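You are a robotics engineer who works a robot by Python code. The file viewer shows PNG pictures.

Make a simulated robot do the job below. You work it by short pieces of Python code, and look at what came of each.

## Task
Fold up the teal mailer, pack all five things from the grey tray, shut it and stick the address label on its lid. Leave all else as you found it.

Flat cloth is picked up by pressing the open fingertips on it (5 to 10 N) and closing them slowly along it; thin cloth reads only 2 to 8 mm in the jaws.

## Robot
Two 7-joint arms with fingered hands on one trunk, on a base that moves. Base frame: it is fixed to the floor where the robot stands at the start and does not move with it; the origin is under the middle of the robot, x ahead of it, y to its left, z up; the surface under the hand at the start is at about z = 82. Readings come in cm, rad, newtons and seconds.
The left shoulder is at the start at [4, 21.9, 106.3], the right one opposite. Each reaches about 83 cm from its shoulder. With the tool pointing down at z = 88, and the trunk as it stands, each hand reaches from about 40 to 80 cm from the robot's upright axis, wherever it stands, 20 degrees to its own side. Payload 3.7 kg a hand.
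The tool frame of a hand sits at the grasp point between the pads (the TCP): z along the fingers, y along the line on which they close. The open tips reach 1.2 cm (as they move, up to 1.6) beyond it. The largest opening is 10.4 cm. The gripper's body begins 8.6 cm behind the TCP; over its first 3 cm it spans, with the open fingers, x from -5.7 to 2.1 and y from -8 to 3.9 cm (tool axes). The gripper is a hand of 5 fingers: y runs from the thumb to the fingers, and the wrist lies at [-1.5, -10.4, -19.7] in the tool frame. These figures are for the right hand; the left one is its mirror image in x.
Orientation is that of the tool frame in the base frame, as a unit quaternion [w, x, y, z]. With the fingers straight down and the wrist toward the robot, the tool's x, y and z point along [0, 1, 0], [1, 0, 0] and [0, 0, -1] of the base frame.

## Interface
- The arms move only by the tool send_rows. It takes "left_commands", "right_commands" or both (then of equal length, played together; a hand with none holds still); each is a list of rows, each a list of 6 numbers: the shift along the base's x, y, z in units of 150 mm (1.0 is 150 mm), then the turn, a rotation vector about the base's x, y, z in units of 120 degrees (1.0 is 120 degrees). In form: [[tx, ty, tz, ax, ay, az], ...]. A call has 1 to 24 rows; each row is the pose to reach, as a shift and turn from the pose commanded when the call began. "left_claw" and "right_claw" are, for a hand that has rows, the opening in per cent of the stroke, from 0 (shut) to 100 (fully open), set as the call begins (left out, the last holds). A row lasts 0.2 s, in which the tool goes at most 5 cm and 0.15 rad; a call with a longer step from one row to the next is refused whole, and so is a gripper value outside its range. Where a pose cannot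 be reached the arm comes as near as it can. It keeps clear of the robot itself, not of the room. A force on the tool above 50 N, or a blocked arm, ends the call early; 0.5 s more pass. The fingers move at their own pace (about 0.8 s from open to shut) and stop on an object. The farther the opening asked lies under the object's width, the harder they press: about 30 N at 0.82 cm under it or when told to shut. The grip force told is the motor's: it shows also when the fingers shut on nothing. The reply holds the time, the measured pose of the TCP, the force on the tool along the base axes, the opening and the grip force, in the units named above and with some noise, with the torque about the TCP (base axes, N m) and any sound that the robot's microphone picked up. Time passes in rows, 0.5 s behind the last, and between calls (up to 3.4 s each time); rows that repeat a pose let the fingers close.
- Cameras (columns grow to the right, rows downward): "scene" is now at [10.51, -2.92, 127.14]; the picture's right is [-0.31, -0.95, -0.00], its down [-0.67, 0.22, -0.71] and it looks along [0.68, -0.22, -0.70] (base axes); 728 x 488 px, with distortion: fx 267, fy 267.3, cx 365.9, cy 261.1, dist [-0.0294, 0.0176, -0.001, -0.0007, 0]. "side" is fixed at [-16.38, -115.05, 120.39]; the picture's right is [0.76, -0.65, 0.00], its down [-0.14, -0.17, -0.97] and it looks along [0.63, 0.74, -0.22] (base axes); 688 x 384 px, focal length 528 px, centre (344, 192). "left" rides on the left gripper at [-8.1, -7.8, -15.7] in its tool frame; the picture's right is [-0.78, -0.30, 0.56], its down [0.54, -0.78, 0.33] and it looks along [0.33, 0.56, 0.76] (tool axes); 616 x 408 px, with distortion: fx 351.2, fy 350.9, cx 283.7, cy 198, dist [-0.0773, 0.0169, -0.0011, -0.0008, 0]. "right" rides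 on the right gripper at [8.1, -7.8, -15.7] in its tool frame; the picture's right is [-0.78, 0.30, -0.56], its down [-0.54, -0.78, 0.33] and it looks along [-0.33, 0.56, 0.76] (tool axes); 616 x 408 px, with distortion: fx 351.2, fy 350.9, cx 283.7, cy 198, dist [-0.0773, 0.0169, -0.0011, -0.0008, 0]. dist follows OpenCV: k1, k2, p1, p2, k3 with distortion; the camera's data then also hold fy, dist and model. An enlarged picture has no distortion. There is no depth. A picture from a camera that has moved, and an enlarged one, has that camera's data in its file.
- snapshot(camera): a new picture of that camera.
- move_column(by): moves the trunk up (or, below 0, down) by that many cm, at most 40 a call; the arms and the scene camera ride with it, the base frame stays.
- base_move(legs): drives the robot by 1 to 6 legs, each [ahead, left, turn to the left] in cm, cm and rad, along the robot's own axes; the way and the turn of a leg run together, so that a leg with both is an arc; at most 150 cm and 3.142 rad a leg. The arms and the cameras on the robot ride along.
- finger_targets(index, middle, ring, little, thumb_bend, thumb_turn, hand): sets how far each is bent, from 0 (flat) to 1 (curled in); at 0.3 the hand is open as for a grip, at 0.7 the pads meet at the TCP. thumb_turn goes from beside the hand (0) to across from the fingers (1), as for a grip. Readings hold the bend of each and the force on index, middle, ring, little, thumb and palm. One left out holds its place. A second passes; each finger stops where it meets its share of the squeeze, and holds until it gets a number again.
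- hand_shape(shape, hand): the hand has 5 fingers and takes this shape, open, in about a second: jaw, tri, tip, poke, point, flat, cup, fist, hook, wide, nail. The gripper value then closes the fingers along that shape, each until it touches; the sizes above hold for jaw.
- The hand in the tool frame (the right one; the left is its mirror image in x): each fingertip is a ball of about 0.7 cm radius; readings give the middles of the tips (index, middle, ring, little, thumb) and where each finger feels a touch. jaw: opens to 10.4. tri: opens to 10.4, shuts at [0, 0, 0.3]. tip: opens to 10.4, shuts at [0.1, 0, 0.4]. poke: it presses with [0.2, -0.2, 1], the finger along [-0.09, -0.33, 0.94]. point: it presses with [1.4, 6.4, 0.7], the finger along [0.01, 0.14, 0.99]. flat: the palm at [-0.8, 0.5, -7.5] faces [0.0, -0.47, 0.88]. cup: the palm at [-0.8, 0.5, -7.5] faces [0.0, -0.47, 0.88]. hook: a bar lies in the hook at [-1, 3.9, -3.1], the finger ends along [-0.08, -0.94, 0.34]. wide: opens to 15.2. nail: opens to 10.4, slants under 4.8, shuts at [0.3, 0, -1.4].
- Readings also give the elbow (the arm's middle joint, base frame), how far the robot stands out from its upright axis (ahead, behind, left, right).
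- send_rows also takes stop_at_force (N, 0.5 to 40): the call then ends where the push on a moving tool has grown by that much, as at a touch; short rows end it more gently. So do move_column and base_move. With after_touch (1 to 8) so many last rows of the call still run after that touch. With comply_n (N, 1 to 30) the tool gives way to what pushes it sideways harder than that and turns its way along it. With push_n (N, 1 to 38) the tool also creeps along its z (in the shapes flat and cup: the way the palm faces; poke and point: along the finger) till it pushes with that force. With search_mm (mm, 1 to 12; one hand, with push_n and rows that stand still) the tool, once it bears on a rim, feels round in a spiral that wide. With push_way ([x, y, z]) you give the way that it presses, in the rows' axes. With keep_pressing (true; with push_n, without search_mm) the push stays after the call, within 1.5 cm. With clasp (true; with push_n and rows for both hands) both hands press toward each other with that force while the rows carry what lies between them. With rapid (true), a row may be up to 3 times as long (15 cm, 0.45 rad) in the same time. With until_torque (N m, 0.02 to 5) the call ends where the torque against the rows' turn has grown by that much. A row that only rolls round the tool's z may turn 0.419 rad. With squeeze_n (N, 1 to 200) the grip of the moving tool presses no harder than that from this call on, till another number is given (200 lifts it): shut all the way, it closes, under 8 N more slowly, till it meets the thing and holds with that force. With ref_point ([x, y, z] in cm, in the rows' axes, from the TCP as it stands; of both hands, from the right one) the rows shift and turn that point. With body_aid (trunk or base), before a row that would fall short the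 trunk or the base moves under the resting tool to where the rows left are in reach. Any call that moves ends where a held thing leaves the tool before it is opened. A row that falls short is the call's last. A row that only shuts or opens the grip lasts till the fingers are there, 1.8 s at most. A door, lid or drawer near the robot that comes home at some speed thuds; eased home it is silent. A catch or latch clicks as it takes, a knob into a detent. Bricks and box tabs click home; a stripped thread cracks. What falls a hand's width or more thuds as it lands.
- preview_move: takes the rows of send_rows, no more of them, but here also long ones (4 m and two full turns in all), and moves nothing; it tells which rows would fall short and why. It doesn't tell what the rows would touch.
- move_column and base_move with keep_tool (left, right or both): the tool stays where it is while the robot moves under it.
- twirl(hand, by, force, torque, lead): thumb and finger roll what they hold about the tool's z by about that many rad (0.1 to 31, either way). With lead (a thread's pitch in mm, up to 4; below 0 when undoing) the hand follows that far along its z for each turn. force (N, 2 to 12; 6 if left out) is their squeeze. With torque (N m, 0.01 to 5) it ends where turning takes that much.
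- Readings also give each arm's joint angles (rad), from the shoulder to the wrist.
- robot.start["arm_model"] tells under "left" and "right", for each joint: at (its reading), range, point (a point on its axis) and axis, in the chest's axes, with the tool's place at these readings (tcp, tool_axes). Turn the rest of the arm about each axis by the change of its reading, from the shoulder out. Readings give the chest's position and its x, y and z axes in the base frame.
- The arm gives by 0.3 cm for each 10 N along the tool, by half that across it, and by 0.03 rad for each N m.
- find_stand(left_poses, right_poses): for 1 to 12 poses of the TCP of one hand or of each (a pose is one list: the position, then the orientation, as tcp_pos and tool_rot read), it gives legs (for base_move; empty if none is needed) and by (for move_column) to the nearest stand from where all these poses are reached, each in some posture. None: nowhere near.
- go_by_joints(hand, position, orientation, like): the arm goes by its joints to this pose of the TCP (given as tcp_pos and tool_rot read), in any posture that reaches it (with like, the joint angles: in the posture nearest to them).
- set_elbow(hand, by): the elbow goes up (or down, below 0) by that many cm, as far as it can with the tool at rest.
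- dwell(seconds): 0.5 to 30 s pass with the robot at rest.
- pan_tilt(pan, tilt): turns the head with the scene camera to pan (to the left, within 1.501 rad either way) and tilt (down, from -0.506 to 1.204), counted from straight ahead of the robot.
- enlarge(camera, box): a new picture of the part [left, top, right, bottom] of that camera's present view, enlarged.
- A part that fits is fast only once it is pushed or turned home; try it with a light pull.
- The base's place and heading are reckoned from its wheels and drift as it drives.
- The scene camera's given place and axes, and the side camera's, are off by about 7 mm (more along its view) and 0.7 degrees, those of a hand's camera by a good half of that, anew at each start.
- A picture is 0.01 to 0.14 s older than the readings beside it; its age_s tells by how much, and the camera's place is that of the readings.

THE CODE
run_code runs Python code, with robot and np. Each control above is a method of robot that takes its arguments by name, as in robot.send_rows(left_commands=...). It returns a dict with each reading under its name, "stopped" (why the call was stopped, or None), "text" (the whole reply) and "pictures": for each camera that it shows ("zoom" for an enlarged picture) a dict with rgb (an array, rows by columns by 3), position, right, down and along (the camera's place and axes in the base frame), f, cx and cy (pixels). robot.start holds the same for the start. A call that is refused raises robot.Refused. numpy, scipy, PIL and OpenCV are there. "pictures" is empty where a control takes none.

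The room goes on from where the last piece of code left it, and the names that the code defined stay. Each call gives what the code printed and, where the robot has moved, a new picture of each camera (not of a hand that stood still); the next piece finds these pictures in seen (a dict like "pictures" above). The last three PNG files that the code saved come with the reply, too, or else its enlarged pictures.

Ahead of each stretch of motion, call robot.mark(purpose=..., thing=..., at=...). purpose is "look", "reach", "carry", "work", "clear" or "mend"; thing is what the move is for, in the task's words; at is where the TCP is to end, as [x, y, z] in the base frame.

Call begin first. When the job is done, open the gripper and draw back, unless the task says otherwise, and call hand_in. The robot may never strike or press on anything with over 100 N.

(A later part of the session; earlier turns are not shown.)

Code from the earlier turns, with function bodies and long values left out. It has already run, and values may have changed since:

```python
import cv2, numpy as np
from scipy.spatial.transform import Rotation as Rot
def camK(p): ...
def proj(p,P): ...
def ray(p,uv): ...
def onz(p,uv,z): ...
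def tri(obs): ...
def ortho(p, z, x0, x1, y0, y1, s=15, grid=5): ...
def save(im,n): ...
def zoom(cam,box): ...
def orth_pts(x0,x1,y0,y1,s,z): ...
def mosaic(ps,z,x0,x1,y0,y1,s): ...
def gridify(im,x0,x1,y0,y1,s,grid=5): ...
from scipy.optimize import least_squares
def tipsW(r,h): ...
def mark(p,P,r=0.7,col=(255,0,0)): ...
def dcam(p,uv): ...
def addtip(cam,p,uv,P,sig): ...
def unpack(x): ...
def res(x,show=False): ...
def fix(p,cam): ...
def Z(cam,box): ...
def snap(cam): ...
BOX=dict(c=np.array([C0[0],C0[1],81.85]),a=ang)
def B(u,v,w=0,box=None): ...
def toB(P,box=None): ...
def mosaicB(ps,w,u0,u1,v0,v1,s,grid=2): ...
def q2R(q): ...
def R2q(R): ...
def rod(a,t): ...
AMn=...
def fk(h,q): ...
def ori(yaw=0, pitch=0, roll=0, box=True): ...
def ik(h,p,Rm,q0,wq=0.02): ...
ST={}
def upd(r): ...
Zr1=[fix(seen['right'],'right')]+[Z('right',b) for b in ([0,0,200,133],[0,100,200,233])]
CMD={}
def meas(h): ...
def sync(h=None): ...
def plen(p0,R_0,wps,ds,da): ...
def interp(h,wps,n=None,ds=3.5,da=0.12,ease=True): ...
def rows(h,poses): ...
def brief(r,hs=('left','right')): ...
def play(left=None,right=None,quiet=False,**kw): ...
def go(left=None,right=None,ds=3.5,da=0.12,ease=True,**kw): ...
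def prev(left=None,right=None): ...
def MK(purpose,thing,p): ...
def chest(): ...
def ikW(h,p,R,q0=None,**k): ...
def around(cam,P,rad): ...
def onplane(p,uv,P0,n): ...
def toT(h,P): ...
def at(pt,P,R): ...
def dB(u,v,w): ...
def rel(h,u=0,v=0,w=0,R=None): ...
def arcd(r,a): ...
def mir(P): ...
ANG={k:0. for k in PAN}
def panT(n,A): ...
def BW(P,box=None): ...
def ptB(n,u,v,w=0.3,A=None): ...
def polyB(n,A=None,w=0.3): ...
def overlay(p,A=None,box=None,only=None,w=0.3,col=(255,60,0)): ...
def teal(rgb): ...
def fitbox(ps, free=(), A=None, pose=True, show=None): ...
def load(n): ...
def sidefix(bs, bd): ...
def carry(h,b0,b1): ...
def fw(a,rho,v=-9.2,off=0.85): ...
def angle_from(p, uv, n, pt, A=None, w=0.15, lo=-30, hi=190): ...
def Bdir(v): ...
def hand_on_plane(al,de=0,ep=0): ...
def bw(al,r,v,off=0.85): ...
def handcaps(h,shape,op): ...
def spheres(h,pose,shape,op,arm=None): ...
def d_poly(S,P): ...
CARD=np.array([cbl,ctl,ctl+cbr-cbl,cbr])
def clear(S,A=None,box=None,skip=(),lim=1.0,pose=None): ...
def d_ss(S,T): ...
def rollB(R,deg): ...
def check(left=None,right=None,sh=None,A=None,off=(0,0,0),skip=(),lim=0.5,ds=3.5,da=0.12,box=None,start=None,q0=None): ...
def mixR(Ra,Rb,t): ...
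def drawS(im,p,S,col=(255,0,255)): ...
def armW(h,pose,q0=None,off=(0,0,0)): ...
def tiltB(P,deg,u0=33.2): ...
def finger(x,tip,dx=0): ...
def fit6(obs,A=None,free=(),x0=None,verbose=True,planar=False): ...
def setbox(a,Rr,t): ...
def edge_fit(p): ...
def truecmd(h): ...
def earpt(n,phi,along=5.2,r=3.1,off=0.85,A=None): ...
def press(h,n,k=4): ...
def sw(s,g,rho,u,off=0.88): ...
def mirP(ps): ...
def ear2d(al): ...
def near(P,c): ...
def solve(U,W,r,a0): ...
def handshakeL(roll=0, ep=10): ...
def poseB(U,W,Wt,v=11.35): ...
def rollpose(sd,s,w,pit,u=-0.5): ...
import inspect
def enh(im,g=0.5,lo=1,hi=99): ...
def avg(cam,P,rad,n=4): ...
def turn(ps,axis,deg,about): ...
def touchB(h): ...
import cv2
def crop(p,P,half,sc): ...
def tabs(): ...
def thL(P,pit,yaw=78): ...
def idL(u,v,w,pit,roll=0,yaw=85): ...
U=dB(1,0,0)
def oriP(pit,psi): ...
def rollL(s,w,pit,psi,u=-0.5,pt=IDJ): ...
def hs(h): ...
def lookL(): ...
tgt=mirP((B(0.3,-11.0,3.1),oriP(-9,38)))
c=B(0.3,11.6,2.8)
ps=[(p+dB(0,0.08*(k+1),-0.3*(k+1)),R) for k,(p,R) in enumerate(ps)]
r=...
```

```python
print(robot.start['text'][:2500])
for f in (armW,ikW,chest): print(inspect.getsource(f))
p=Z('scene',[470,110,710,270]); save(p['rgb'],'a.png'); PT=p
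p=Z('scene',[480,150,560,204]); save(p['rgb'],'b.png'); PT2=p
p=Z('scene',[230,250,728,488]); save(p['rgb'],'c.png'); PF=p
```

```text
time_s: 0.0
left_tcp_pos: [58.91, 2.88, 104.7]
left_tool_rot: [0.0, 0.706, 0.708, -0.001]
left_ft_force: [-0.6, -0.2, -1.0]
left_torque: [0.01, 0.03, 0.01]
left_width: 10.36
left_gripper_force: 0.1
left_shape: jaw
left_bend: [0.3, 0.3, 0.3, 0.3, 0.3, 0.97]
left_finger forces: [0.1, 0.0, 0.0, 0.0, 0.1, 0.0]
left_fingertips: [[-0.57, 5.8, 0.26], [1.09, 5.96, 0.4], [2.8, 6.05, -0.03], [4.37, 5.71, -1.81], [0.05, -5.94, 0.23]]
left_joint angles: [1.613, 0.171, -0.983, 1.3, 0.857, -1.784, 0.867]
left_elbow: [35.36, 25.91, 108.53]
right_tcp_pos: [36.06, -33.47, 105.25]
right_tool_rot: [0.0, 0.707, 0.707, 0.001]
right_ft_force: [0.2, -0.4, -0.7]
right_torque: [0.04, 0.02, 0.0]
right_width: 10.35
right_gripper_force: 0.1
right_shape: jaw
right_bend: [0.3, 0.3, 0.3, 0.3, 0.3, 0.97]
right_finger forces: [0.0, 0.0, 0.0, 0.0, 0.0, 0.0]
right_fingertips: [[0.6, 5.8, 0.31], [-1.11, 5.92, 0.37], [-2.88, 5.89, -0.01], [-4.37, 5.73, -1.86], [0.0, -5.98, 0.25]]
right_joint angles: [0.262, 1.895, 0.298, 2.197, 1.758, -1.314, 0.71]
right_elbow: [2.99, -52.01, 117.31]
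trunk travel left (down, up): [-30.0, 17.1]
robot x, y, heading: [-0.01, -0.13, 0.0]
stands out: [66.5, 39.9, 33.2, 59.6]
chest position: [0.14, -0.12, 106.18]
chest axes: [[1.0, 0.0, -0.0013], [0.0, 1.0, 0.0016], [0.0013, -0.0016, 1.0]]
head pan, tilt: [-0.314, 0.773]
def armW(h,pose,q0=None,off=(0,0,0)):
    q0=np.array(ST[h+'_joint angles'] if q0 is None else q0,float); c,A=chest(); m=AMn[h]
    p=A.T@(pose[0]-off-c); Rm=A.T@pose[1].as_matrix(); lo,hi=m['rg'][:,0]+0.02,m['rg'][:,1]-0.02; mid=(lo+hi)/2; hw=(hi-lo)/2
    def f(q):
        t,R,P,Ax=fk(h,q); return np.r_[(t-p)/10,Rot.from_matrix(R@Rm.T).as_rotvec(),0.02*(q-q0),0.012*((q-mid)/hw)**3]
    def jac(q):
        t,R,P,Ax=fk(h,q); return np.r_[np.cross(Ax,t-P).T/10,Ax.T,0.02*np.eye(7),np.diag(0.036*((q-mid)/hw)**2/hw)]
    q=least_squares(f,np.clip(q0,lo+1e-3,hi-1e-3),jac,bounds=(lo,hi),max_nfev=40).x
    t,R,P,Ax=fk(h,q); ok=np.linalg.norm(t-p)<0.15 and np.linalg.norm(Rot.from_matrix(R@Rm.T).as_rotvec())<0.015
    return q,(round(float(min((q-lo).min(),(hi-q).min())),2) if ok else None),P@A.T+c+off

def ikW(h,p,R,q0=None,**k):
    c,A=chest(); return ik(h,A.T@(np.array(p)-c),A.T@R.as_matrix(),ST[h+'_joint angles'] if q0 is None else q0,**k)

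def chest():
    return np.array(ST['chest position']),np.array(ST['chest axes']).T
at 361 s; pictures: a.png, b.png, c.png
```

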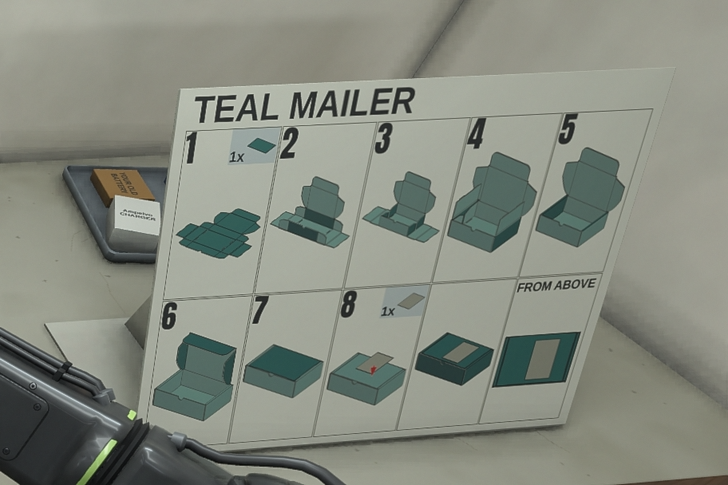

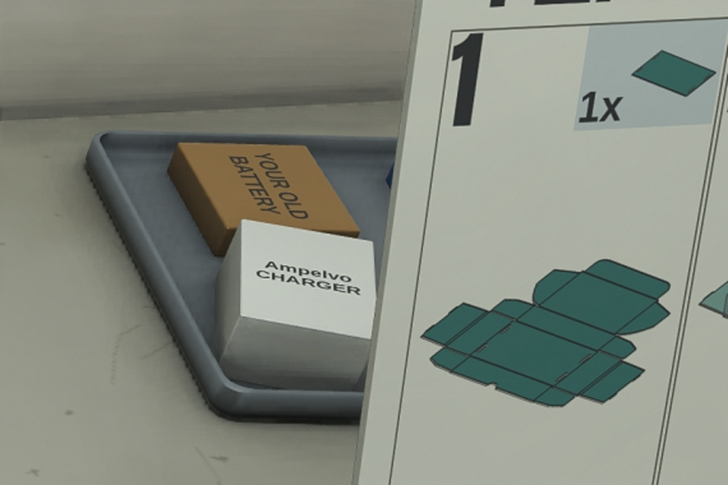

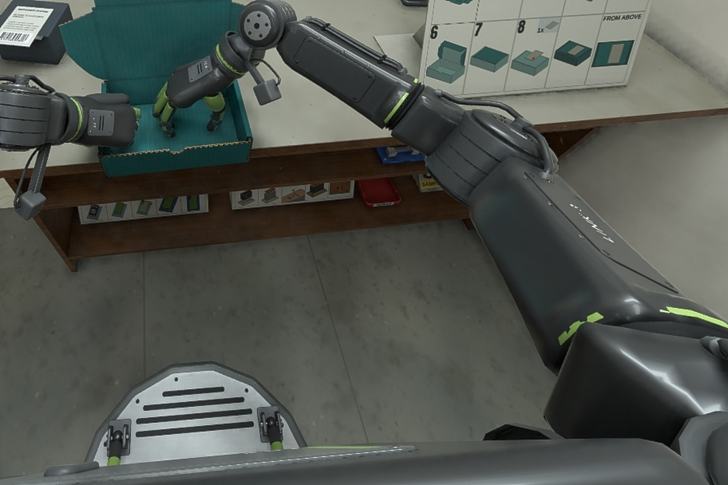

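```python
def ispic(x): return isinstance(x,dict) and 'rgb' in x and 'position' in x
found=[]
def walk(n,x,d=0):
    if ispic(x): found.append((n,x))
    elif d<3 and isinstance(x,dict):
        for k,v in list(x.items()):
            if isinstance(k,str) and k.startswith('__'): continue
            walk(n+'.'+str(k),v,d+1)
    elif d<3 and isinstance(x,(list,tuple)) and len(x)<300:
        for i,v in enumerate(x): walk(n+'[%d]'%i,v,d+1)
for k,v in list(globals().items()):
    if k not in('found','LOG') and not k.startswith('_'): walk(k,v,1)
walk('start',robot.start['pictures'],1)
T=np.array([80,-98,84.])
for n,p in found:
    try:
        if (T-p['position'])@p['along']>0:
            x,y=np.ravel(proj(p,T))[:2]; H,W=p['rgb'].shape[:2]
            if 0<x<W and 0<y<H: print(n,np.round(p['position']),int(p['f']),int(x),int(y))
    except Exception as e: print(n,e)
print('cabinet foot',onz(PF,(73,271),0),onz(PF,(468,228),0))
for z in (15,20,25,30): print(z,onz(PF,(208,362),z),onz(PF,(85,462),z),onz(PF,(306,445),z))
import glob; print(sorted(glob.glob('*.png'))[:400])
```

```text
seen.scene [ -3. -29. 135.] 267 537 171
seen.left [ 21. -11.  93.] 351 80 68
S0.scene [ 11.  -3. 127.] 267 551 164
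S0.right [ 28. -25. 121.] 351 497 243
Zs[0] [ 11.  -3. 127.] 267 551 164
Zr[0] [ 28. -25. 121.] 351 497 243
Zr1[0] [ 24. -54. 128.] 351 396 176
zl2 [ 38. -21.  99.] 351 74 21
sc [ -3. -29. 136.] 267 535 175
zc [  3. -29. 136.] 800 227 147
pl [29. -3. 99.] 351 419 170
PT [ -3. -29. 136.] 801 202 197
PT2 [ -3. -29. 136.] 2364 500 225
start.scene [ 11.  -3. 127.] 267 551 164
start.right [ 28. -25. 121.] 351 497 243
cabinet foot [[44.4  10.19  0.  ]] [[  48.36 -130.04    0.  ]]
15 [[ 13.31 -32.18  15.  ]] [[-3.46 -2.57 15.  ]] [[ -4.59 -53.39  15.  ]]
20 [[ 12.63 -32.04  20.  ]] [[-3.44 -3.66 20.  ]] [[ -4.53 -52.37  20.  ]]
25 [[ 11.96 -31.9   25.  ]] [[-3.42 -4.74 25.  ]] [[ -4.46 -51.35  25.  ]]
30 [[ 11.28 -31.76  30.  ]] [[-3.4  -5.83 30.  ]] [[ -4.39 -50.33  30.  ]]
['a.png', 'b.png', 'c.png', 'right.png', 'scene.png', 'side.png']
at 361 s; pictures: none, as the robot has not moved
```

```python
D=dict(found)
for n,f in (('Zr1[0]','a.png'),('S0.right','b.png')):
    p=D[n]; x,y=[int(t) for t in np.ravel(proj(p,T))[:2]]
    im=p['rgb'][max(0,y-70):y+70,max(0,x-100):x+100]; print(n,max(0,x-100),max(0,y-70))
    save(cv2.resize(im,None,fx=4,fy=4,interpolation=cv2.INTER_CUBIC),f)
for n,p in found:
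    if p['f']>500 and np.linalg.norm(np.cross(p['along'],(T-p['position'])/np.linalg.norm(T-p['position'])))<0.3: print(n,p['position'],p['f'])
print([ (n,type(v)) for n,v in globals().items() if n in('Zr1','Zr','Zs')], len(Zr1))
save(snap('side')['rgb'],'c.png')
```

```text
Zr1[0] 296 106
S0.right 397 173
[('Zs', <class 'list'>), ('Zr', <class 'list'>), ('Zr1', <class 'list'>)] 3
at 361 s; pictures: a.png, b.png, c.png
```

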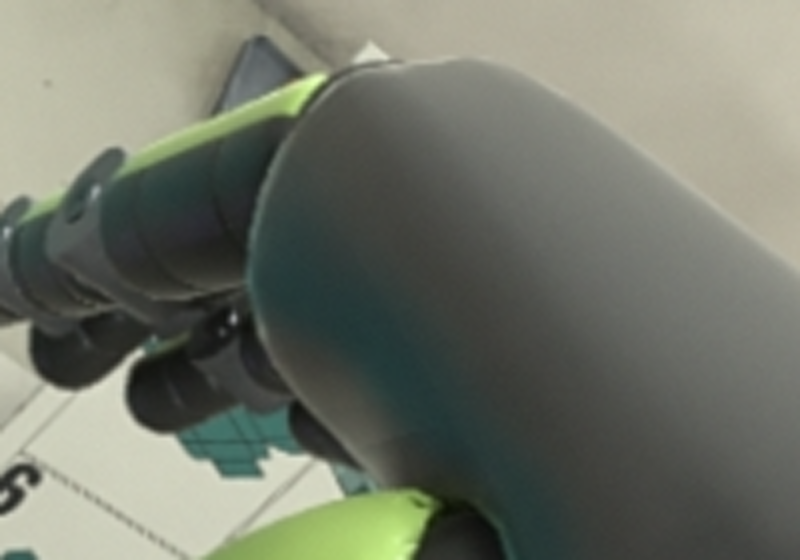

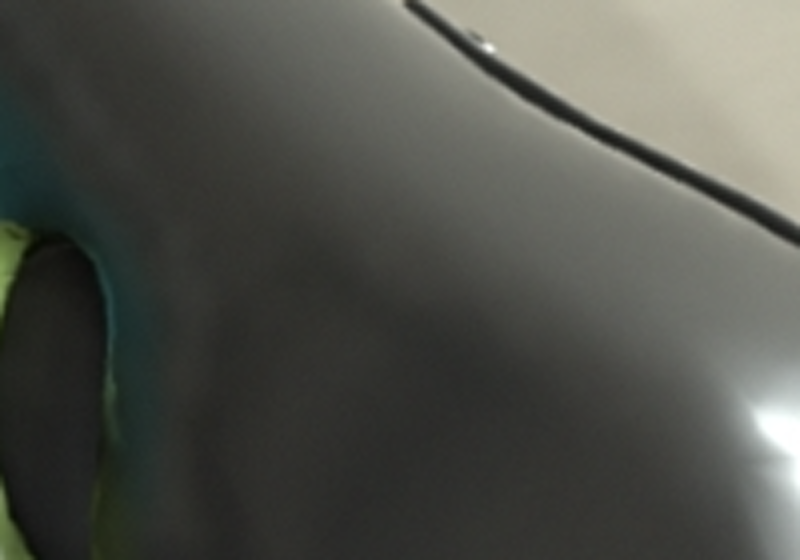

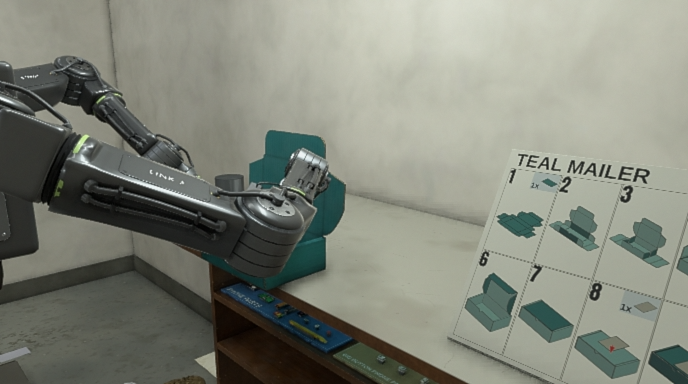

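```python
sc=snap('scene'); sd=snap('side')
def xyint(a,b):
    (c1,v1),(c2,v2)=ray(*a),ray(*b); v1=v1[0][:2]; v2=v2[0][:2]
    t=np.linalg.solve(np.c_[v1,-v2],c2[:2]-c1[:2]); return c1[:2]+t[0]*v1
print('cabinet left front',xyint((PF,(72,268)),(sd,(216,330))), xyint((PF,(72,268)),(sd,(221,380))))
print('right wall foot',onz(sc,(556,347),0),onz(sc,(612,420),0))
print('table right',onz(sc,(727,266),81.85),onz(sc,(660,243),81.85),onz(sc,(560,283),81.85),onz(sc,(186,314),81.85))
print('table back',onz(sc,(243,172),81.85),onz(sc,(480,163),81.85))
for h in ('right',):
    m=AMn[h]; print(m['rg']); t,R,P,Ax=fk(h,np.array(ST[h+'_joint angles'])); print(np.round(P,1)); print(np.round(Ax,2)); print(t)
    print([round(float(np.linalg.norm(P[i+1]-P[i])),1) for i in range(6)], R.T@(P[6]-t), R.T@(P[5]-t), R.T@(P[4]-t))
print(CARD)
for q in [(96,135),(222,395),(360,400),(395,140)]: print(onz(PT2,q,83.3))
print('charger top',[np.round(onz(PT2,q,86.6)[0],1) for q in [(243,220),(373,241),(374,338),(240,316)]], onz(PT2,(218,372),82.2))
print('battery top',[np.round(onz(PT2,q,84.2)[0],1) for q in [(180,143),(306,146),(358,232),(226,231)]], onz(PT2,(215,255),82.2))
print('card base',[np.round(onz(PT,q,82.2)[0],1) for q in [(43,323),(125,322),(85,368)]])
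```

```text
cabinet left front [45.19 10.48] [46.04 11.17]
right wall foot [[  47.91 -135.04    0.  ]] [[  13.38 -141.14    0.  ]]
table right [[  35.33 -127.95   81.85]] [[  44.9  -118.47   81.85]] [[ 33.36 -81.32  81.85]] [[31.61 10.06 81.85]]
table back [[94.09 10.98 81.85]] [[ 93.91 -82.91  81.85]]
[[-1.15  2.97]
 [-0.4   2.57]
 [-2.57  2.57]
 [ 0.03  2.51]
 [-2.86  2.86]
 [-2.01  2.01]
 [-3.    3.  ]]
[[  3.9 -14.9   0.1]
 [  3.9 -21.7   0.1]
 [ 11.6 -25.4  -4.1]
 [ 30.7 -32.2 -13.3]
 [ 38.6 -26.7 -13.3]
 [ 52.5 -12.6 -11.1]
 [ 52.4  -9.3 -15.4]]
[[ 0.   -1.    0.  ]
 [-0.47 -0.   -0.88]
 [ 0.81 -0.38 -0.44]
 [ 0.28 -0.41  0.87]
 [ 0.7   0.71  0.11]
 [ 0.67 -0.58 -0.46]
 [-0.02  0.61 -0.79]]
[ 50.67  -2.05 -30.72]
[6.9, 9.5, 22.3, 9.6, 19.9, 5.5] [ -1.5   -7.13 -15.34] [ -1.49 -10.44 -19.73] [ 12.94 -24.01 -17.74]
[[  41.22  -71.89   82.38]
 [  56.13  -71.41  108.47]
 [  56.94 -113.49  108.47]
 [  42.03 -113.97   82.38]]
[[ 89.67 -85.    83.3 ]]
[[ 70.21 -82.15  83.3 ]]
[[ 69.48 -87.27  83.3 ]]
[[ 88.25 -97.87  83.3 ]]
charger top [array([ 77. , -84.6,  86.6]), array([ 75.1, -89. ,  86.6]), array([ 68.7, -85.9,  86.6]), array([ 70.5, -81.6,  86.6])] [[ 73.27 -83.78  82.2 ]]
battery top [array([ 87.1, -87.4,  84.2]), array([ 86.5, -92.6,  84.2]), array([ 79.7, -91.7,  84.2]), array([ 80.1, -86.3,  84.2])] [[ 81.58 -87.29  82.2 ]]
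card base [array([ 60.2, -71.1,  82.2]), array([ 59.7, -79.8,  82.2]), array([ 53.1, -72.7,  82.2])]
at 361 s; pictures: none, as the robot has not moved
```

```python
import time
def chestAt(st): return np.array([st[0],st[1],st[3]]),Rot.from_euler('z',np.radians(st[2])).as_matrix()
def armS(h,pose,st,q0,ez=None,wq=0.02):
    c,A=chestAt(st); m=AMn[h]; p=A.T@(pose[0]-c); Rm=A.T@pose[1].as_matrix(); lo,hi=m['rg'][:,0]+0.02,m['rg'][:,1]-0.02; mid=(lo+hi)/2; hw=(hi-lo)/2
    q0=np.clip(np.array(q0,float),lo+1e-3,hi-1e-3)
    def f(q):
        t,R,P,Ax=fk(h,q); return np.r_[(t-p)/10,Rot.from_matrix(R@Rm.T).as_rotvec(),wq*(q-q0),0.012*((q-mid)/hw)**3,0 if ez is None else 0.002*(P[3][2]+c[2]-ez)]
    def jac(q):
        t,R,P,Ax=fk(h,q); e=np.zeros(7)
        if ez is not None: e[:3]=0.002*np.cross(Ax[:3],P[3]-P[:3])[:,2]
        return np.r_[np.cross(Ax,t-P).T/10,Ax.T,wq*np.eye(7),np.diag(0.036*((q-mid)/hw)**2/hw),e[None]]
    q=least_squares(f,q0,jac,bounds=(lo,hi),max_nfev=40).x
    t,R,P,Ax=fk(h,q); ok=np.linalg.norm(t-p)<0.2 and np.linalg.norm(Rot.from_matrix(R@Rm.T).as_rotvec())<0.02
    return q,(round(float(min((q-lo).min(),(hi-q).min())),2) if ok else None),P@A.T+c
def W(yaw,pit=0,roll=0): return ori(yaw,pit,roll,box=False)
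def cardd(h,pose,arm,op=80):
    S=spheres(h,pose,'jaw',op,arm); return round(float(d_poly(S,CARD).min()),1), round(float(94-(S[:,0]+S[:,3]).max()),1)
TG=[(73,-87),(84,-90),(84,-100),(71,-99),(81,-111),(70,-110)]
seedsR=[[1.6,1.2,-1.2,1.3,1.3,-1.0,-0.5],[1.0,1.6,-0.5,1.4,1.0,-0.8,0],[1.6,0.6,-1.3,1.2,1.2,-1.2,-0.8]]
t0=time.time()
for st in [(13,-70,20,123),(13,-70,45,123),(13,-70,70,123),(13,-85,45,123),(13,-85,70,123)]:
    for yaw in (-8,82):
        out=[]
        for x,y in TG:
            ps=(np.array([x,y,84.5]),W(yaw)); best=None
            for s in seedsR:
                q,mg,arm=armS('right',ps,st,s,wq=0.003)
                if mg is not None:
                    d=cardd('right',ps,arm); v=(d[0],mg,int(arm[3][2]))
                    if best is None or min(v[0],20*v[1])>min(best[0],20*best[1]): best=v
            out.append(best)
        print(st,yaw,out)
print(time.time()-t0)
```

```text
(13, -70, 20, 123) -8 [(-4.3, 0.77, 109), (-3.3, 1.08, 111), (-3.1, 1.05, 113), (-3.8, 0.74, 116), (-3.3, 1.01, 115), (-4.0, 0.88, 121)]
(13, -70, 20, 123) 82 [(-4.0, 0.92, 112), None, None, (-3.7, 0.82, 112), None, (-1.9, 0.57, 112)]
(13, -70, 45, 123) -8 [(-1.1, 0.51, 125), (3.7, 0.97, 121), (4.4, 0.86, 125), (-3.4, 0.58, 128), (2.4, 0.66, 125), (-3.3, 0.57, 132)]
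(13, -70, 45, 123) 82 [(3.3, 0.16, 123), (-1.4, 0.6, 114), None, (-0.4, 0.22, 120), None, (-2.9, 0.2, 113)]
(13, -70, 70, 123) -8 [(0.2, 0.37, 131), (10.0, 0.36, 130), (9.4, 0.66, 127), (-0.3, 0.51, 129), (6.1, 0.52, 119), (-4.6, 0.0, 128)]
(13, -70, 70, 123) 82 [(0.0, 0.14, 119), (-3.0, 0.4, 112), None, (-1.8, 0.04, 117), None, (-2.3, 0.1, 113)]
(13, -85, 45, 123) -8 [(-1.2, 0.56, 115), (-0.2, 0.94, 115), (3.1, 0.94, 119), (-2.6, 0.43, 123), (3.2, 0.83, 125), (-4.1, 0.49, 128)]
(13, -85, 45, 123) 82 [(2.2, 0.85, 118), (-4.2, 0.88, 111), (-1.0, 0.61, 114), (2.6, 0.27, 123), (2.6, 0.3, 116), (5.2, 0.24, 120)]
(13, -85, 70, 123) -8 [(1.1, 0.38, 128), (8.8, 0.71, 128), (7.7, 0.52, 128), (-1.6, 0.38, 131), (7.2, 0.55, 130), (-1.6, 0.37, 132)]
(13, -85, 70, 123) 82 [(2.3, 0.31, 119), (2.6, 0.16, 117), (-1.6, 0.3, 113), (-0.0, 0.13, 120), (-2.1, 0.34, 112), (2.2, 0.03, 119)]
15.001522779464722
at 361 s; pictures: none, as the robot has not moved
```

```python
pr=snap('right'); pmR,RmR=meas('right')
CAMR=dict(pos=RmR.inv().apply(pr['position']-pmR),right=RmR.inv().apply(pr['right']),down=RmR.inv().apply(pr['down']),along=RmR.inv().apply(pr['along']))
print({k:np.round(v,3) for k,v in CAMR.items()})
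def vcam(pose,base=pr,C=CAMR):
    p=dict(base); P,R=pose; p['position']=P+R.apply(C['pos'])
    for k in('right','down','along'): p[k]=R.apply(C[k])
    return p
TRAY=np.array([[89.7,-84.6,83.3],[70.3,-82,83.3],[66,-114,83.3],[85.4,-117,83.3]])
def cardblock(c,P):
    n=np.cross(CARD[1]-CARD[0],CARD[2]-CARD[1]); t=((CARD[0]-c)@n)/((P-c)@n)
    X=c+t*(P-c); return 0<t<1 and X[1]<-71 and X[2]<109
q0=np.array(ST['right_joint angles'])
for P in ([52,-62,112],[50,-60,116],[54,-60,110]):
  for yaw in (-30,-45,-60):
    for pit in (0,12):
        ps=(np.array(P,float),W(yaw,pit)); c=vcam(ps); q,mg,arm=armW('right',ps,[1.3,0.6,-0.6,1.3,-0.3,-1.2,0.3])
        print(P,yaw,pit,np.round(proj(c,TRAY)).astype(int).tolist(),[int(cardblock(c['position'],x)) for x in TRAY],mg,cardd('right',ps,arm))
```

```text
{'pos': array([  7.23,  -7.08, -14.69]), 'right': array([-0.77,  0.3 , -0.56]), 'down': array([-0.54, -0.77,  0.34]), 'along': array([-0.33,  0.56,  0.76])}
[52, -62, 112] -30 0 [[268, 86], [268, 182], [398, 218], [387, 139]] [0, 0, 1, 0] 0.18 (5.2, 36.7)
[52, -62, 112] -30 12 [[233, 133], [239, 223], [368, 253], [348, 179]] [0, 0, 1, 0] 0.24 (5.9, 36.8)
[52, -62, 112] -45 0 [[213, 49], [235, 152], [369, 158], [344, 80]] [0, 0, 0, 0] 0.13 (5.3, 37.4)
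[52, -62, 112] -45 12 [[178, 99], [205, 195], [333, 198], [303, 127]] [0, 0, 1, 0] 0.16 (6.0, 37.4)
[52, -62, 112] -60 0 [[146, 19], [195, 127], [330, 104], [291, 26]] [0, 0, 0, 0] 0.09 (5.5, 36.7)
[52, -62, 112] -60 12 [[112, 72], [164, 172], [292, 149], [250, 79]] [0, 0, 0, 0] 0.1 (6.1, 38.3)
[50, -60, 116] -30 0 [[265, 92], [264, 181], [388, 215], [378, 140]] [0, 0, 1, 0] 0.06 (9.8, 38.7)
[50, -60, 116] -30 12 [[229, 140], [235, 224], [357, 252], [340, 182]] [0, 0, 1, 0] 0.12 (10.6, 38.8)
[50, -60, 116] -45 0 [[211, 55], [231, 150], [358, 157], [335, 83]] [0, 0, 0, 0] 0.01 (10.0, 39.4)
[50, -60, 116] -45 12 [[175, 106], [200, 195], [322, 198], [295, 131]] [0, 0, 1, 0] 0.05 (10.7, 39.4)
[50, -60, 116] -60 0 [[145, 25], [190, 125], [318, 104], [282, 30]] [0, 0, 0, 0] 0.0 (10.1, 38.7)
[50, -60, 116] -60 12 [[110, 79], [158, 172], [281, 150], [241, 84]] [0, 0, 0, 0] 0.0 (10.8, 40.3)
[54, -60, 110] -30 0 [[284, 92], [287, 191], [414, 224], [401, 144]] [0, 0, 0, 0] 0.25 (5.4, 34.7)
[54, -60, 110] -30 12 [[249, 138], [259, 230], [383, 258], [362, 183]] [0, 0, 1, 0] 0.3 (6.1, 34.8)
[54, -60, 110] -45 0 [[232, 52], [256, 157], [385, 162], [359, 83]] [0, 0, 0, 0] 0.2 (5.3, 35.4)
[54, -60, 110] -45 12 [[197, 102], [226, 198], [349, 200], [318, 129]] [0, 0, 0, 0] 0.23 (5.9, 35.4)
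[54, -60, 110] -60 0 [[167, 19], [218, 128], [346, 105], [307, 26]] [0, 0, 0, 0] 0.18 (5.7, 34.7)
[54, -60, 110] -60 12 [[134, 72], [187, 172], [308, 149], [265, 79]] [0, 0, 0, 0] 0.17 (6.1, 36.3)
at 361 s; pictures: none, as the robot has not moved
```

```python
ANG.update(oL=90,sL=75,iL=105,efL=90,ebL=90,front=87,back=87)
truecmd('right'); pm,Rm=meas('right')
look=(np.array([53,-60,110.5]),W(-52,4))
wR=[(pm+[0,0,0.5],Rm),(pm+[0,-0.3,8.5],Rm),(np.array([38,-37,99.]),W(62)),(np.array([42,-47,106.]),W(15)),(np.array([48,-55,109.5]),W(-25,2)),look]
bx=dict(c=BOX['c']+dB(8,0,0),a=BOX['a'])
q=check(right=wR,sh={'right':('jaw',80),'left':('jaw',0)},start={'right':(pm,Rm)},lim=3); print(q)
q=check(right=wR[2:],sh={'right':('jaw',80),'left':('jaw',0)},start={'right':wR[1]},lim=5,box=bx)
pl_,Rl_=meas('left'); print(toB(CMD['left'][0]),toB(pl_))
prev(right=wR[1:],left=[(pl_+dB(8*t,0,0),Rl_) for t in (0,0.25,0.5,0.75,1)])
```

```text
rows 25 margins {'left': 0.33, 'right': 0.36} {('right', 'base'): (2.2, (-0.0, -5.0, 0.0), 0), ('right', 'back'): (2.1, (-4.0, 5.0, -2.0), 0), ('right', 'lid'): (-0.3, (-4.0, 5.0, -2.0), 8), ('right', 'tuck'): (0.0, (-4.0, 5.0, -2.0), 8), ('right', 'efR'): (2.5, (-0.0, -5.0, 0.0), 0), ('right', 'ebR'): (2.4, (-0.0, -5.0, 0.0), 0), ('right', 'dR'): (-0.1, (-4.0, 5.0, -2.0), 8), ('right', 'oR'): (2.5, (-0.0, -5.0, 0.0), 1), ('right', 'sR'): (1.9, (-0.0, -5.0, 0.0), 1), ('right', 'iR'): (1.9, (-0.0, -5.0, 0.0), 1), ('right', 'card'): (6.0, 24), ('right', 'table'): (2.5, 0), 'LR': (2.4, 0)}
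{'left': array([ 1.73,  0.67, -2.21,  1.95,  0.72, -0.54, -0.01]), 'right': array([ 1.84,  0.48, -1.57,  0.95,  0.99, -1.63,  1.27])}
rows 22 margins {'left': 0.33, 'right': 0.35} {('right', 'front'): (3.4, (-0.0, -5.0, 0.0), 0), ('right', 'efR'): (4.1, (-0.0, -5.0, 0.0), 0), ('right', 'oR'): (4.0, (-0.0, -5.0, 0.0), 0), ('right', 'sR'): (3.6, (-0.0, -5.0, 0.0), 0), ('right', 'iR'): (3.6, (-0.0, -5.0, 0.0), 0), ('right', 'card'): (6.0, 21), ('right', 'table'): (9.9, 0), 'LR': (3.6, 0)}
[ 0.3  11.37  1.54] [ 0.25 11.17  2.6 ]
every row is in reach
left fingertips at the last pose, as now bent (base frame): [[44.8, -17.3, 83.6], [46.2, -17.3, 84.8], [47.5, -18.7, 85.6], [45.5, -16.4, 89.4], [45.3, -15.5, 84.5]]
right fingertips at the last pose, as now bent (base frame): [[55.7, -62.4, 110.4], [54.4, -63.5, 110.5], [53.1, -64.6, 110.8], [52.0, -65.6, 112.0], [51.1, -57.5, 110.2]]
at 361 s; pictures: scene, side
```

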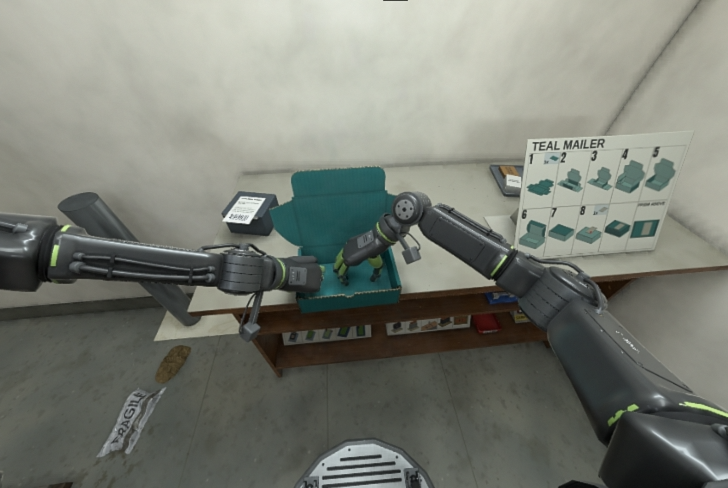

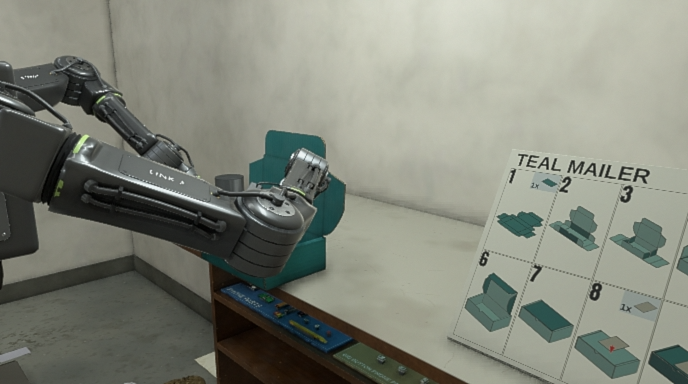

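```python
wR=[(pm+[0,0,0.5],Rm),(pm+[-0.3,-0.3,8.8],Rm),(np.array([35.8,-37,99.]),W(66)),(np.array([40,-47,106.]),W(18)),(np.array([47.5,-55,109.5]),W(-24,2)),look]
sv=CMD['right']; CMD['right']=(pm,Rm); pR=interp('right',wR,24,3.0,0.135); CMD['right']=sv
print([round(float(toB(p)[2]),1) for p,_ in pR[:7]], max((pR[i+1][1]*pR[i][1].inv()).magnitude() for i in range(23)))
s=np.clip((np.arange(24)-4)/11,0,1); s=s*s*(3-2*s)
pL=[(pl_+dB(8*t,0,0.05+0.12*np.sin(np.pi*t)),Rl_) for t in s]
pL[0]=((pl_+CMD['left'][0])/2,Rl_)
MK('carry','teal mailer',pL[-1][0])
r=play(left=pL,right=pR,right_claw=80)
pr1=snap('right'); save(pr1['rgb'],'a.png')
PTR=around('right',np.array([78,-99.,83.5]),22); save(PTR['rgb'],'b.png')
p=Z('scene',[215,110,505,303]); save(p['rgb'],'c.png')
```

```text
[3.2, 6.0, 8.8, 11.2, 13.1, 15.1, 17.0] 0.12602935705636464
t 367.3 stopped: None
  left B [ 8.23 11.    2.88] err [-0.02 -0.17  0.23] rot 0.018 F [-2.5, -1.3, 4.8] T [-0.05, 0.02, -0.1] w 0.65 ff [8.3, 8.4, 0.1, 0.1, 15.8, 0.0]
  right B [ 15.07 -32.48  28.85] err [0.15 0.06 0.2 ] rot 0.012 F [0.7, -0.2, 0.5] T [-0.01, -0.05, 0.0] w 8.16 ff [0.0, 0.1, 0.0, 0.0, 0.0, 0.0]
  > left_touch: [[-0.81, 0.86, 0.28], [1.0, 0.4, 0.3], -, -, [-0.09, -0.38, 0.07]]
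  > left joints allow a turn about the tool's z of: [0.175, -4.014]
  > right joints allow a turn about the tool's z of: [0.524, -1.745]
at 367 s; pictures: scene, right, left, side, a.png, b.png, c.png
```

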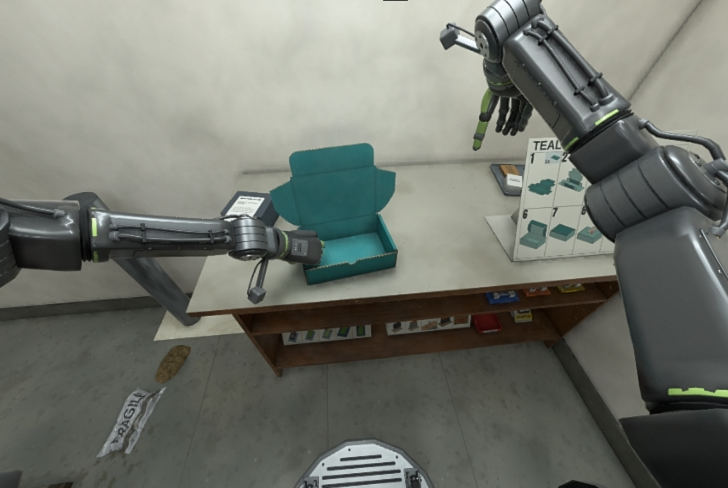

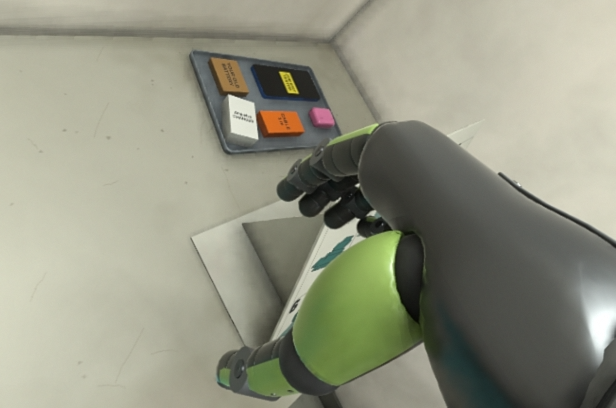

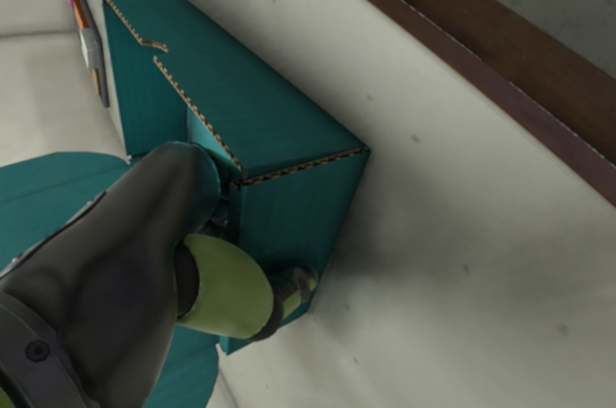

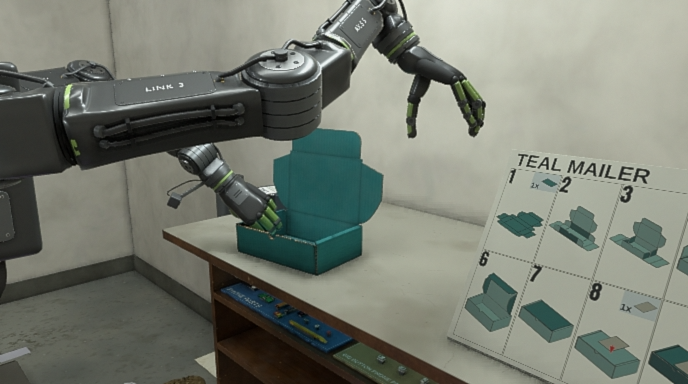

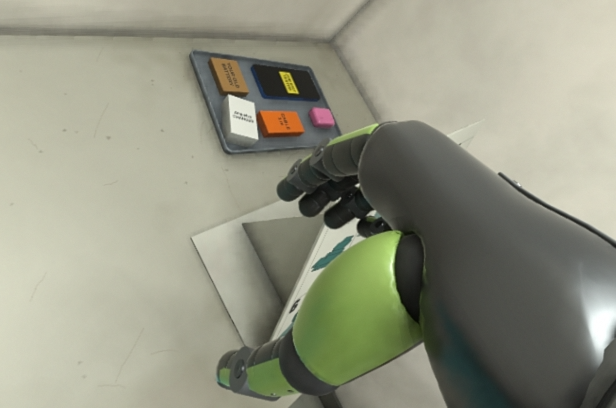

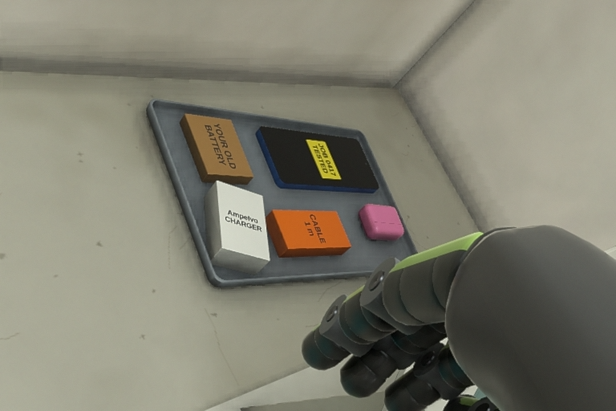

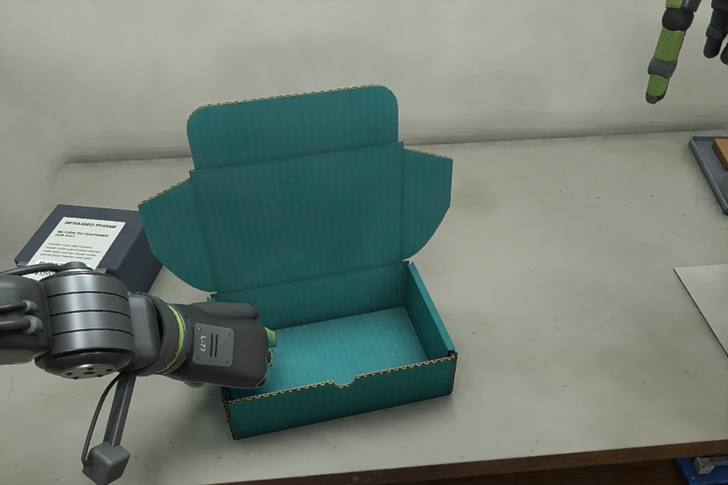

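```python
PA=avg('right',np.array([79,-89.,84]),11,6); save(PA['rgb'],'a.png')
PB=avg('right',np.array([78,-105.,83.5]),13,6); save(PB['rgb'],'b.png')
PC=avg('scene',np.array([78,-90.,84]),9,4); save(PC['rgb'],'c.png')
print(PA['position'],PA['f'],PB['f'],PC['f'])
```

```text
[ 53.84 -49.43 124.96] 1125.3 1130.4 1574.2
at 367 s; pictures: a.png, b.png, c.png
```

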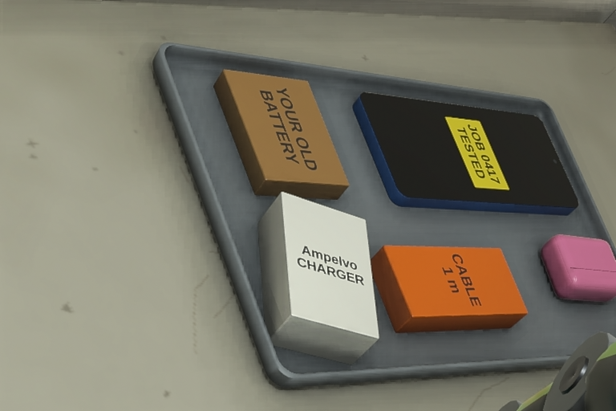

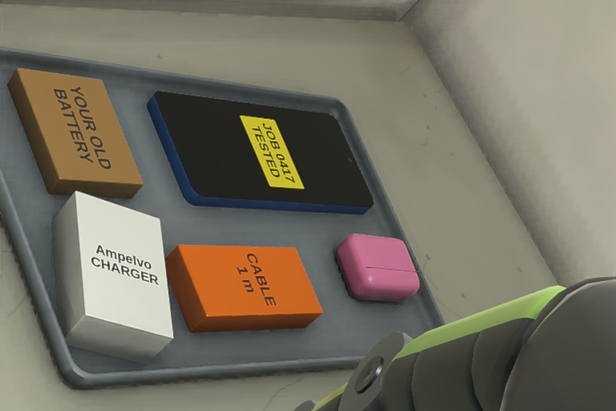

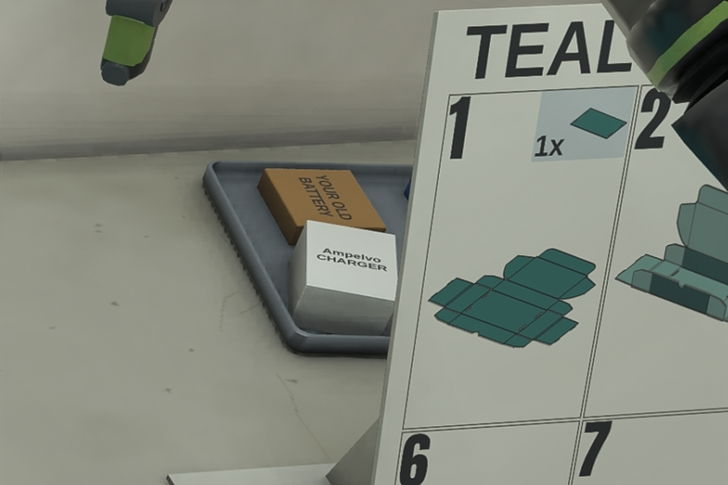

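```python
ZT=82.15
def cub(x,z0=ZT):
    cx,cy,a,L,Wd,H=x; R=Rot.from_euler('z',np.radians(a))
    q=[(L/2,Wd/2),(L/2,-Wd/2),(-L/2,-Wd/2),(-L/2,Wd/2)]
    return np.array([R.apply([u,v,h])+[cx,cy,z0] for h in (H,0) for u,v in q])
def fitcub(obs,x0,z0=ZT,fixed=None):
    def f(x):
        P=cub(x,z0); e=[np.ravel(proj(p,P[i]))[:2]-np.array(uv) for p,i,uv in obs]
        e=np.concatenate(e)
        if fixed is not None: e=np.r_[e,50*(x[3:]-np.array(fixed))]
        return e
    s=least_squares(f,x0); return s.x,np.sqrt(np.mean(s.fun**2))
IT={}
O=dict(battery=[(PA,0,(225,70)),(PA,1,(307,80)),(PA,2,(349,185)),(PA,3,(265,181)),(PA,4,(215,86)),(PA,7,(256,194)),(PA,6,(338,199))],
 charger=[(PA,0,(282,192)),(PA,1,(365,220)),(PA,2,(378,338)),(PA,3,(293,317)),(PA,4,(259,221)),(PA,7,(274,345)),(PA,6,(352,366))],
 cable=[(PA,0,(384,246)),(PA,1,(500,248)),(PA,2,(528,313)),(PA,3,(412,316)),(PA,4,(372,262)),(PA,7,(397,332)),(PA,6,(511,328))],
 phone=[(PA,0,(358,92)),(PA,1,(540,116)),(PA,2,(581,209)),(PA,3,(402,197)),(PA,4,(351,102)),(PA,7,(395,207))],
 pink=[(PB,0,(346,231)),(PB,1,(404,238)),(PB,2,(425,286)),(PB,3,(366,286)),(PB,4,(332,250)),(PB,7,(354,304)),(PB,6,(411,303))])
for k,o in O.items():
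    x,e=fitcub(o,[78,-95,-8,6,6,2]); IT[k]=x; print(k,np.round(x,2),round(e,1))
print('tray',[np.round(onz(PA,q,83.3)[0],1) for q in [(163,42),(545,101),(278,381)]])
print('scene: charger',fitcub([(PC,0,(307,221)),(PC,1,(396,235)),(PC,2,(395,299)),(PC,3,(305,285)),(PC,7,(294,325))],IT['charger']))
print('scene: battery',fitcub([(PC,0,(266,168)),(PC,1,(350,170)),(PC,2,(385,228)),(PC,3,(297,228)),(PC,4,(258,188)),(PC,7,(291,246))],IT['battery']))
def drawcub(p,items,z0=ZT):
    im=p['rgb'].copy()
    for x in items:
        q=np.round(proj(p,cub(x,z0))).astype(int)
        for i,j in [(0,1),(1,2),(2,3),(3,0),(4,5),(5,6),(6,7),(7,4),(0,4),(1,5),(2,6),(3,7)]: cv2.line(im,tuple(q[i].tolist()),tuple(q[j].tolist()),(0,255,0),1,cv2.LINE_AA)
    return im
save(drawcub(PB,IT.values()),'a.png')
BOX['c']=B(8.5,0,0); BOX['a']+=np.radians(7)
ps_=around('scene',B(0,0,10),22); sd_=around('side',B(0,0,10),22)
b,a=fitbox([ps_,sd_],free=('lid','back')); BOX.update(b); ANG.update(a); print(BOX)
save(overlay(ps_,ANG),'b.png'); save(overlay(sd_,ANG),'c.png')
```

```text
battery [ 84.55 -90.55  -7.32   6.99   5.4    1.25] 0.7
charger [ 75.3  -87.47 -24.05   7.61   4.82   2.59] 1.5
cable [ 73.81 -96.86  -7.52   4.45   8.89   1.6 ] 0.8
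phone [  82.61 -104.9    -7.22    7.41   15.66    0.88] 0.4
pink [  73.57 -109.21   -8.67    3.9     5.54    1.64] 1.8
tray [array([ 90.1, -85.4,  83.3]), array([  86.3, -114.2,   83.3]), array([ 70.4, -82.2,  83.3])]
scene: charger (array([ 75.64, -87.45, -24.45,   7.38,   4.81,   2.58]), np.float64(2.040824114192303))
scene: battery (array([ 84.56, -90.36,  -7.52,   7.06,   5.31,   1.34]), np.float64(0.8130331201504192))
shift [ 1.19 -0.18  0.  ] yaw 10.95 {'lid': np.float64(-1.0), 'back': np.float64(85.8)} cost 12462 4508
{'c': array([ 46.93, -27.64,  81.85]), 'a': np.float64(0.191072892884017)}
at 367 s; pictures: a.png, b.png, c.png
```

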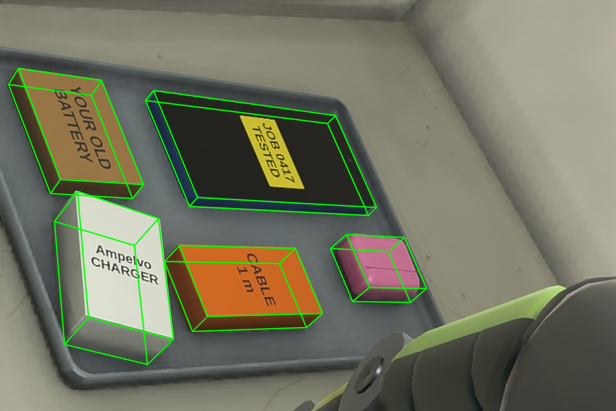

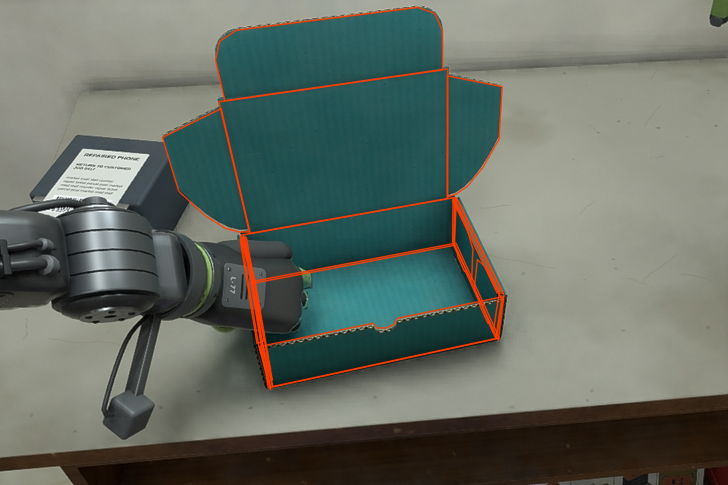

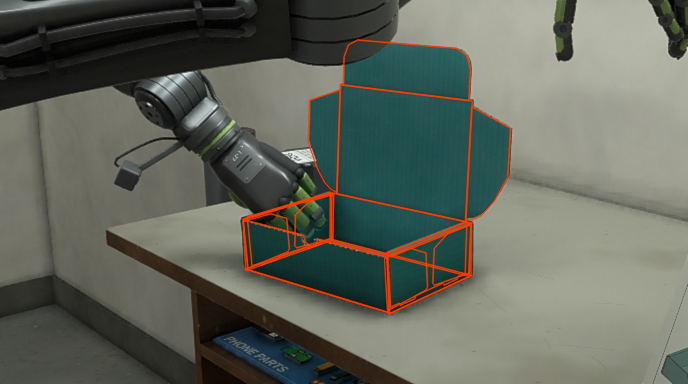

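```python
print(ST['right_joint angles'],ST['right_elbow'])
GR=dict(phone=[-7.2,172.8],battery=[82.6,-97.4,-7.4],charger=[66,-114,-24,156],cable=[-7.5,172.5,82.5,-97.5],pink=[-8,172,82,-98])
def best(h,ps,st,seeds,ezs=(140,)):
    b=None
    for s in seeds:
        for ez in ezs:
            q,mg,arm=armS(h,ps,st,s,ez=ez,wq=0.002)
            if mg is None: continue
            d=cardd(h,ps,arm); sc_=min(d[0],25*mg,d[1]+3)
            if b is None or sc_>b[0]: b=(round(sc_,1),d[0],mg,int(arm[3][2]),q)
    return b
sR=[[1.6,1.4,-1.0,1.4,1.0,-0.8,0],[1.8,1.0,-1.6,1.4,-1.2,1.0,0],[1.0,1.8,-0.5,1.4,0,-0.5,1.5]]
t0=time.time()
for st in [(16,-75,45,123),(16,-75,70,123),(16,-88,45,123),(16,-88,70,123)]:
    print(st)
    for k,ys in GR.items():
        out=[]
        for yaw in ys:
            b=best('right',(np.r_[IT[k][:2],83.4],W(yaw,-5)),st,sR)
            out.append((int(yaw),b and b[1:4]))
        print('  ',k,out)
print(time.time()-t0)
```

```text
[1.669, 0.45, -1.147, 0.965, 0.656, -1.777, 1.159] [19.56, -62.37, 118.04]
(16, -75, 45, 123)
   phone [(-7, (7.6, 0.7, 129)), (172, None)]
   battery [(82, (6.9, 0.0, 121)), (-97, (7.1, 0.32, 120)), (-7, (6.7, 0.02, 122))]
   charger [(66, (7.9, 0.48, 129)), (-114, (9.6, 0.0, 124)), (-24, (3.1, 0.05, 122)), (156, (7.9, 0.19, 121))]
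   cable [(-7, (2.7, 0.37, 132)), (172, (8.0, 0.0, 122)), (82, (7.8, 0.69, 129)), (-97, (6.4, 0.0, 122))]
   pink [(-8, (1.1, 0.33, 131)), (172, (6.0, 0.29, 121)), (82, (6.0, 0.81, 126)), (-98, (8.3, 0.34, 130))]
(16, -75, 70, 123)
   phone [(-7, (9.4, 0.18, 129)), (172, None)]
   battery [(82, (10.2, 0.49, 125)), (-97, (11.8, 0.48, 128)), (-7, (11.4, 0.4, 131))]
   charger [(66, (8.3, 0.62, 131)), (-114, (13.0, 0.62, 131)), (-24, (5.3, 0.15, 132)), (156, (11.8, 0.73, 128))]
   cable [(-7, (3.6, 0.29, 132)), (172, (11.6, 0.75, 128)), (82, (8.0, 0.17, 129)), (-97, (10.7, 0.61, 132))]
   pink [(-8, (0.9, 0.0, 130)), (172, (6.2, 0.0, 121)), (82, (6.1, 0.08, 119)), (-98, (9.9, 0.48, 131))]
(16, -88, 45, 123)
   phone [(-7, (4.9, 0.84, 121)), (172, (4.0, 0.03, 116))]
   battery [(82, (7.2, 0.19, 121)), (-97, (6.6, 0.22, 120)), (-7, (9.7, 0.0, 124))]
   charger [(66, (7.5, 0.0, 123)), (-114, (9.4, 0.0, 124)), (-24, (5.2, 0.0, 125)), (156, (7.4, 0.23, 121))]
   cable [(-7, (2.0, 0.0, 122)), (172, (8.5, 0.1, 122)), (82, (5.1, 0.69, 122)), (-97, (9.4, 0.0, 124))]
   pink [(-8, (2.0, 0.53, 131)), (172, (8.4, 0.0, 122)), (82, (7.8, 0.67, 129)), (-98, (6.2, 0.02, 122))]
(16, -88, 70, 123)
   phone [(-7, (9.7, 0.35, 131)), (172, (7.6, 0.56, 121))]
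   battery [(82, (11.6, 0.48, 128)), (-97, (8.3, 0.0, 122)), (-7, (12.2, 0.65, 130))]
   charger [(66, (8.3, 0.54, 128)), (-114, (7.9, 0.51, 121)), (-24, (5.8, 0.26, 130)), (156, (11.1, 0.64, 127))]
   cable [(-7, (3.7, 0.19, 132)), (172, (12.2, 0.71, 129)), (82, (8.0, 0.63, 132)), (-97, (11.0, 0.6, 131))]
   pink [(-8, (3.2, 0.25, 132)), (172, (11.7, 0.75, 128)), (82, (7.8, 0.2, 129)), (-98, (10.3, 0.62, 132))]
10.43744444847107
at 367 s; pictures: none, as the robot has not moved
```

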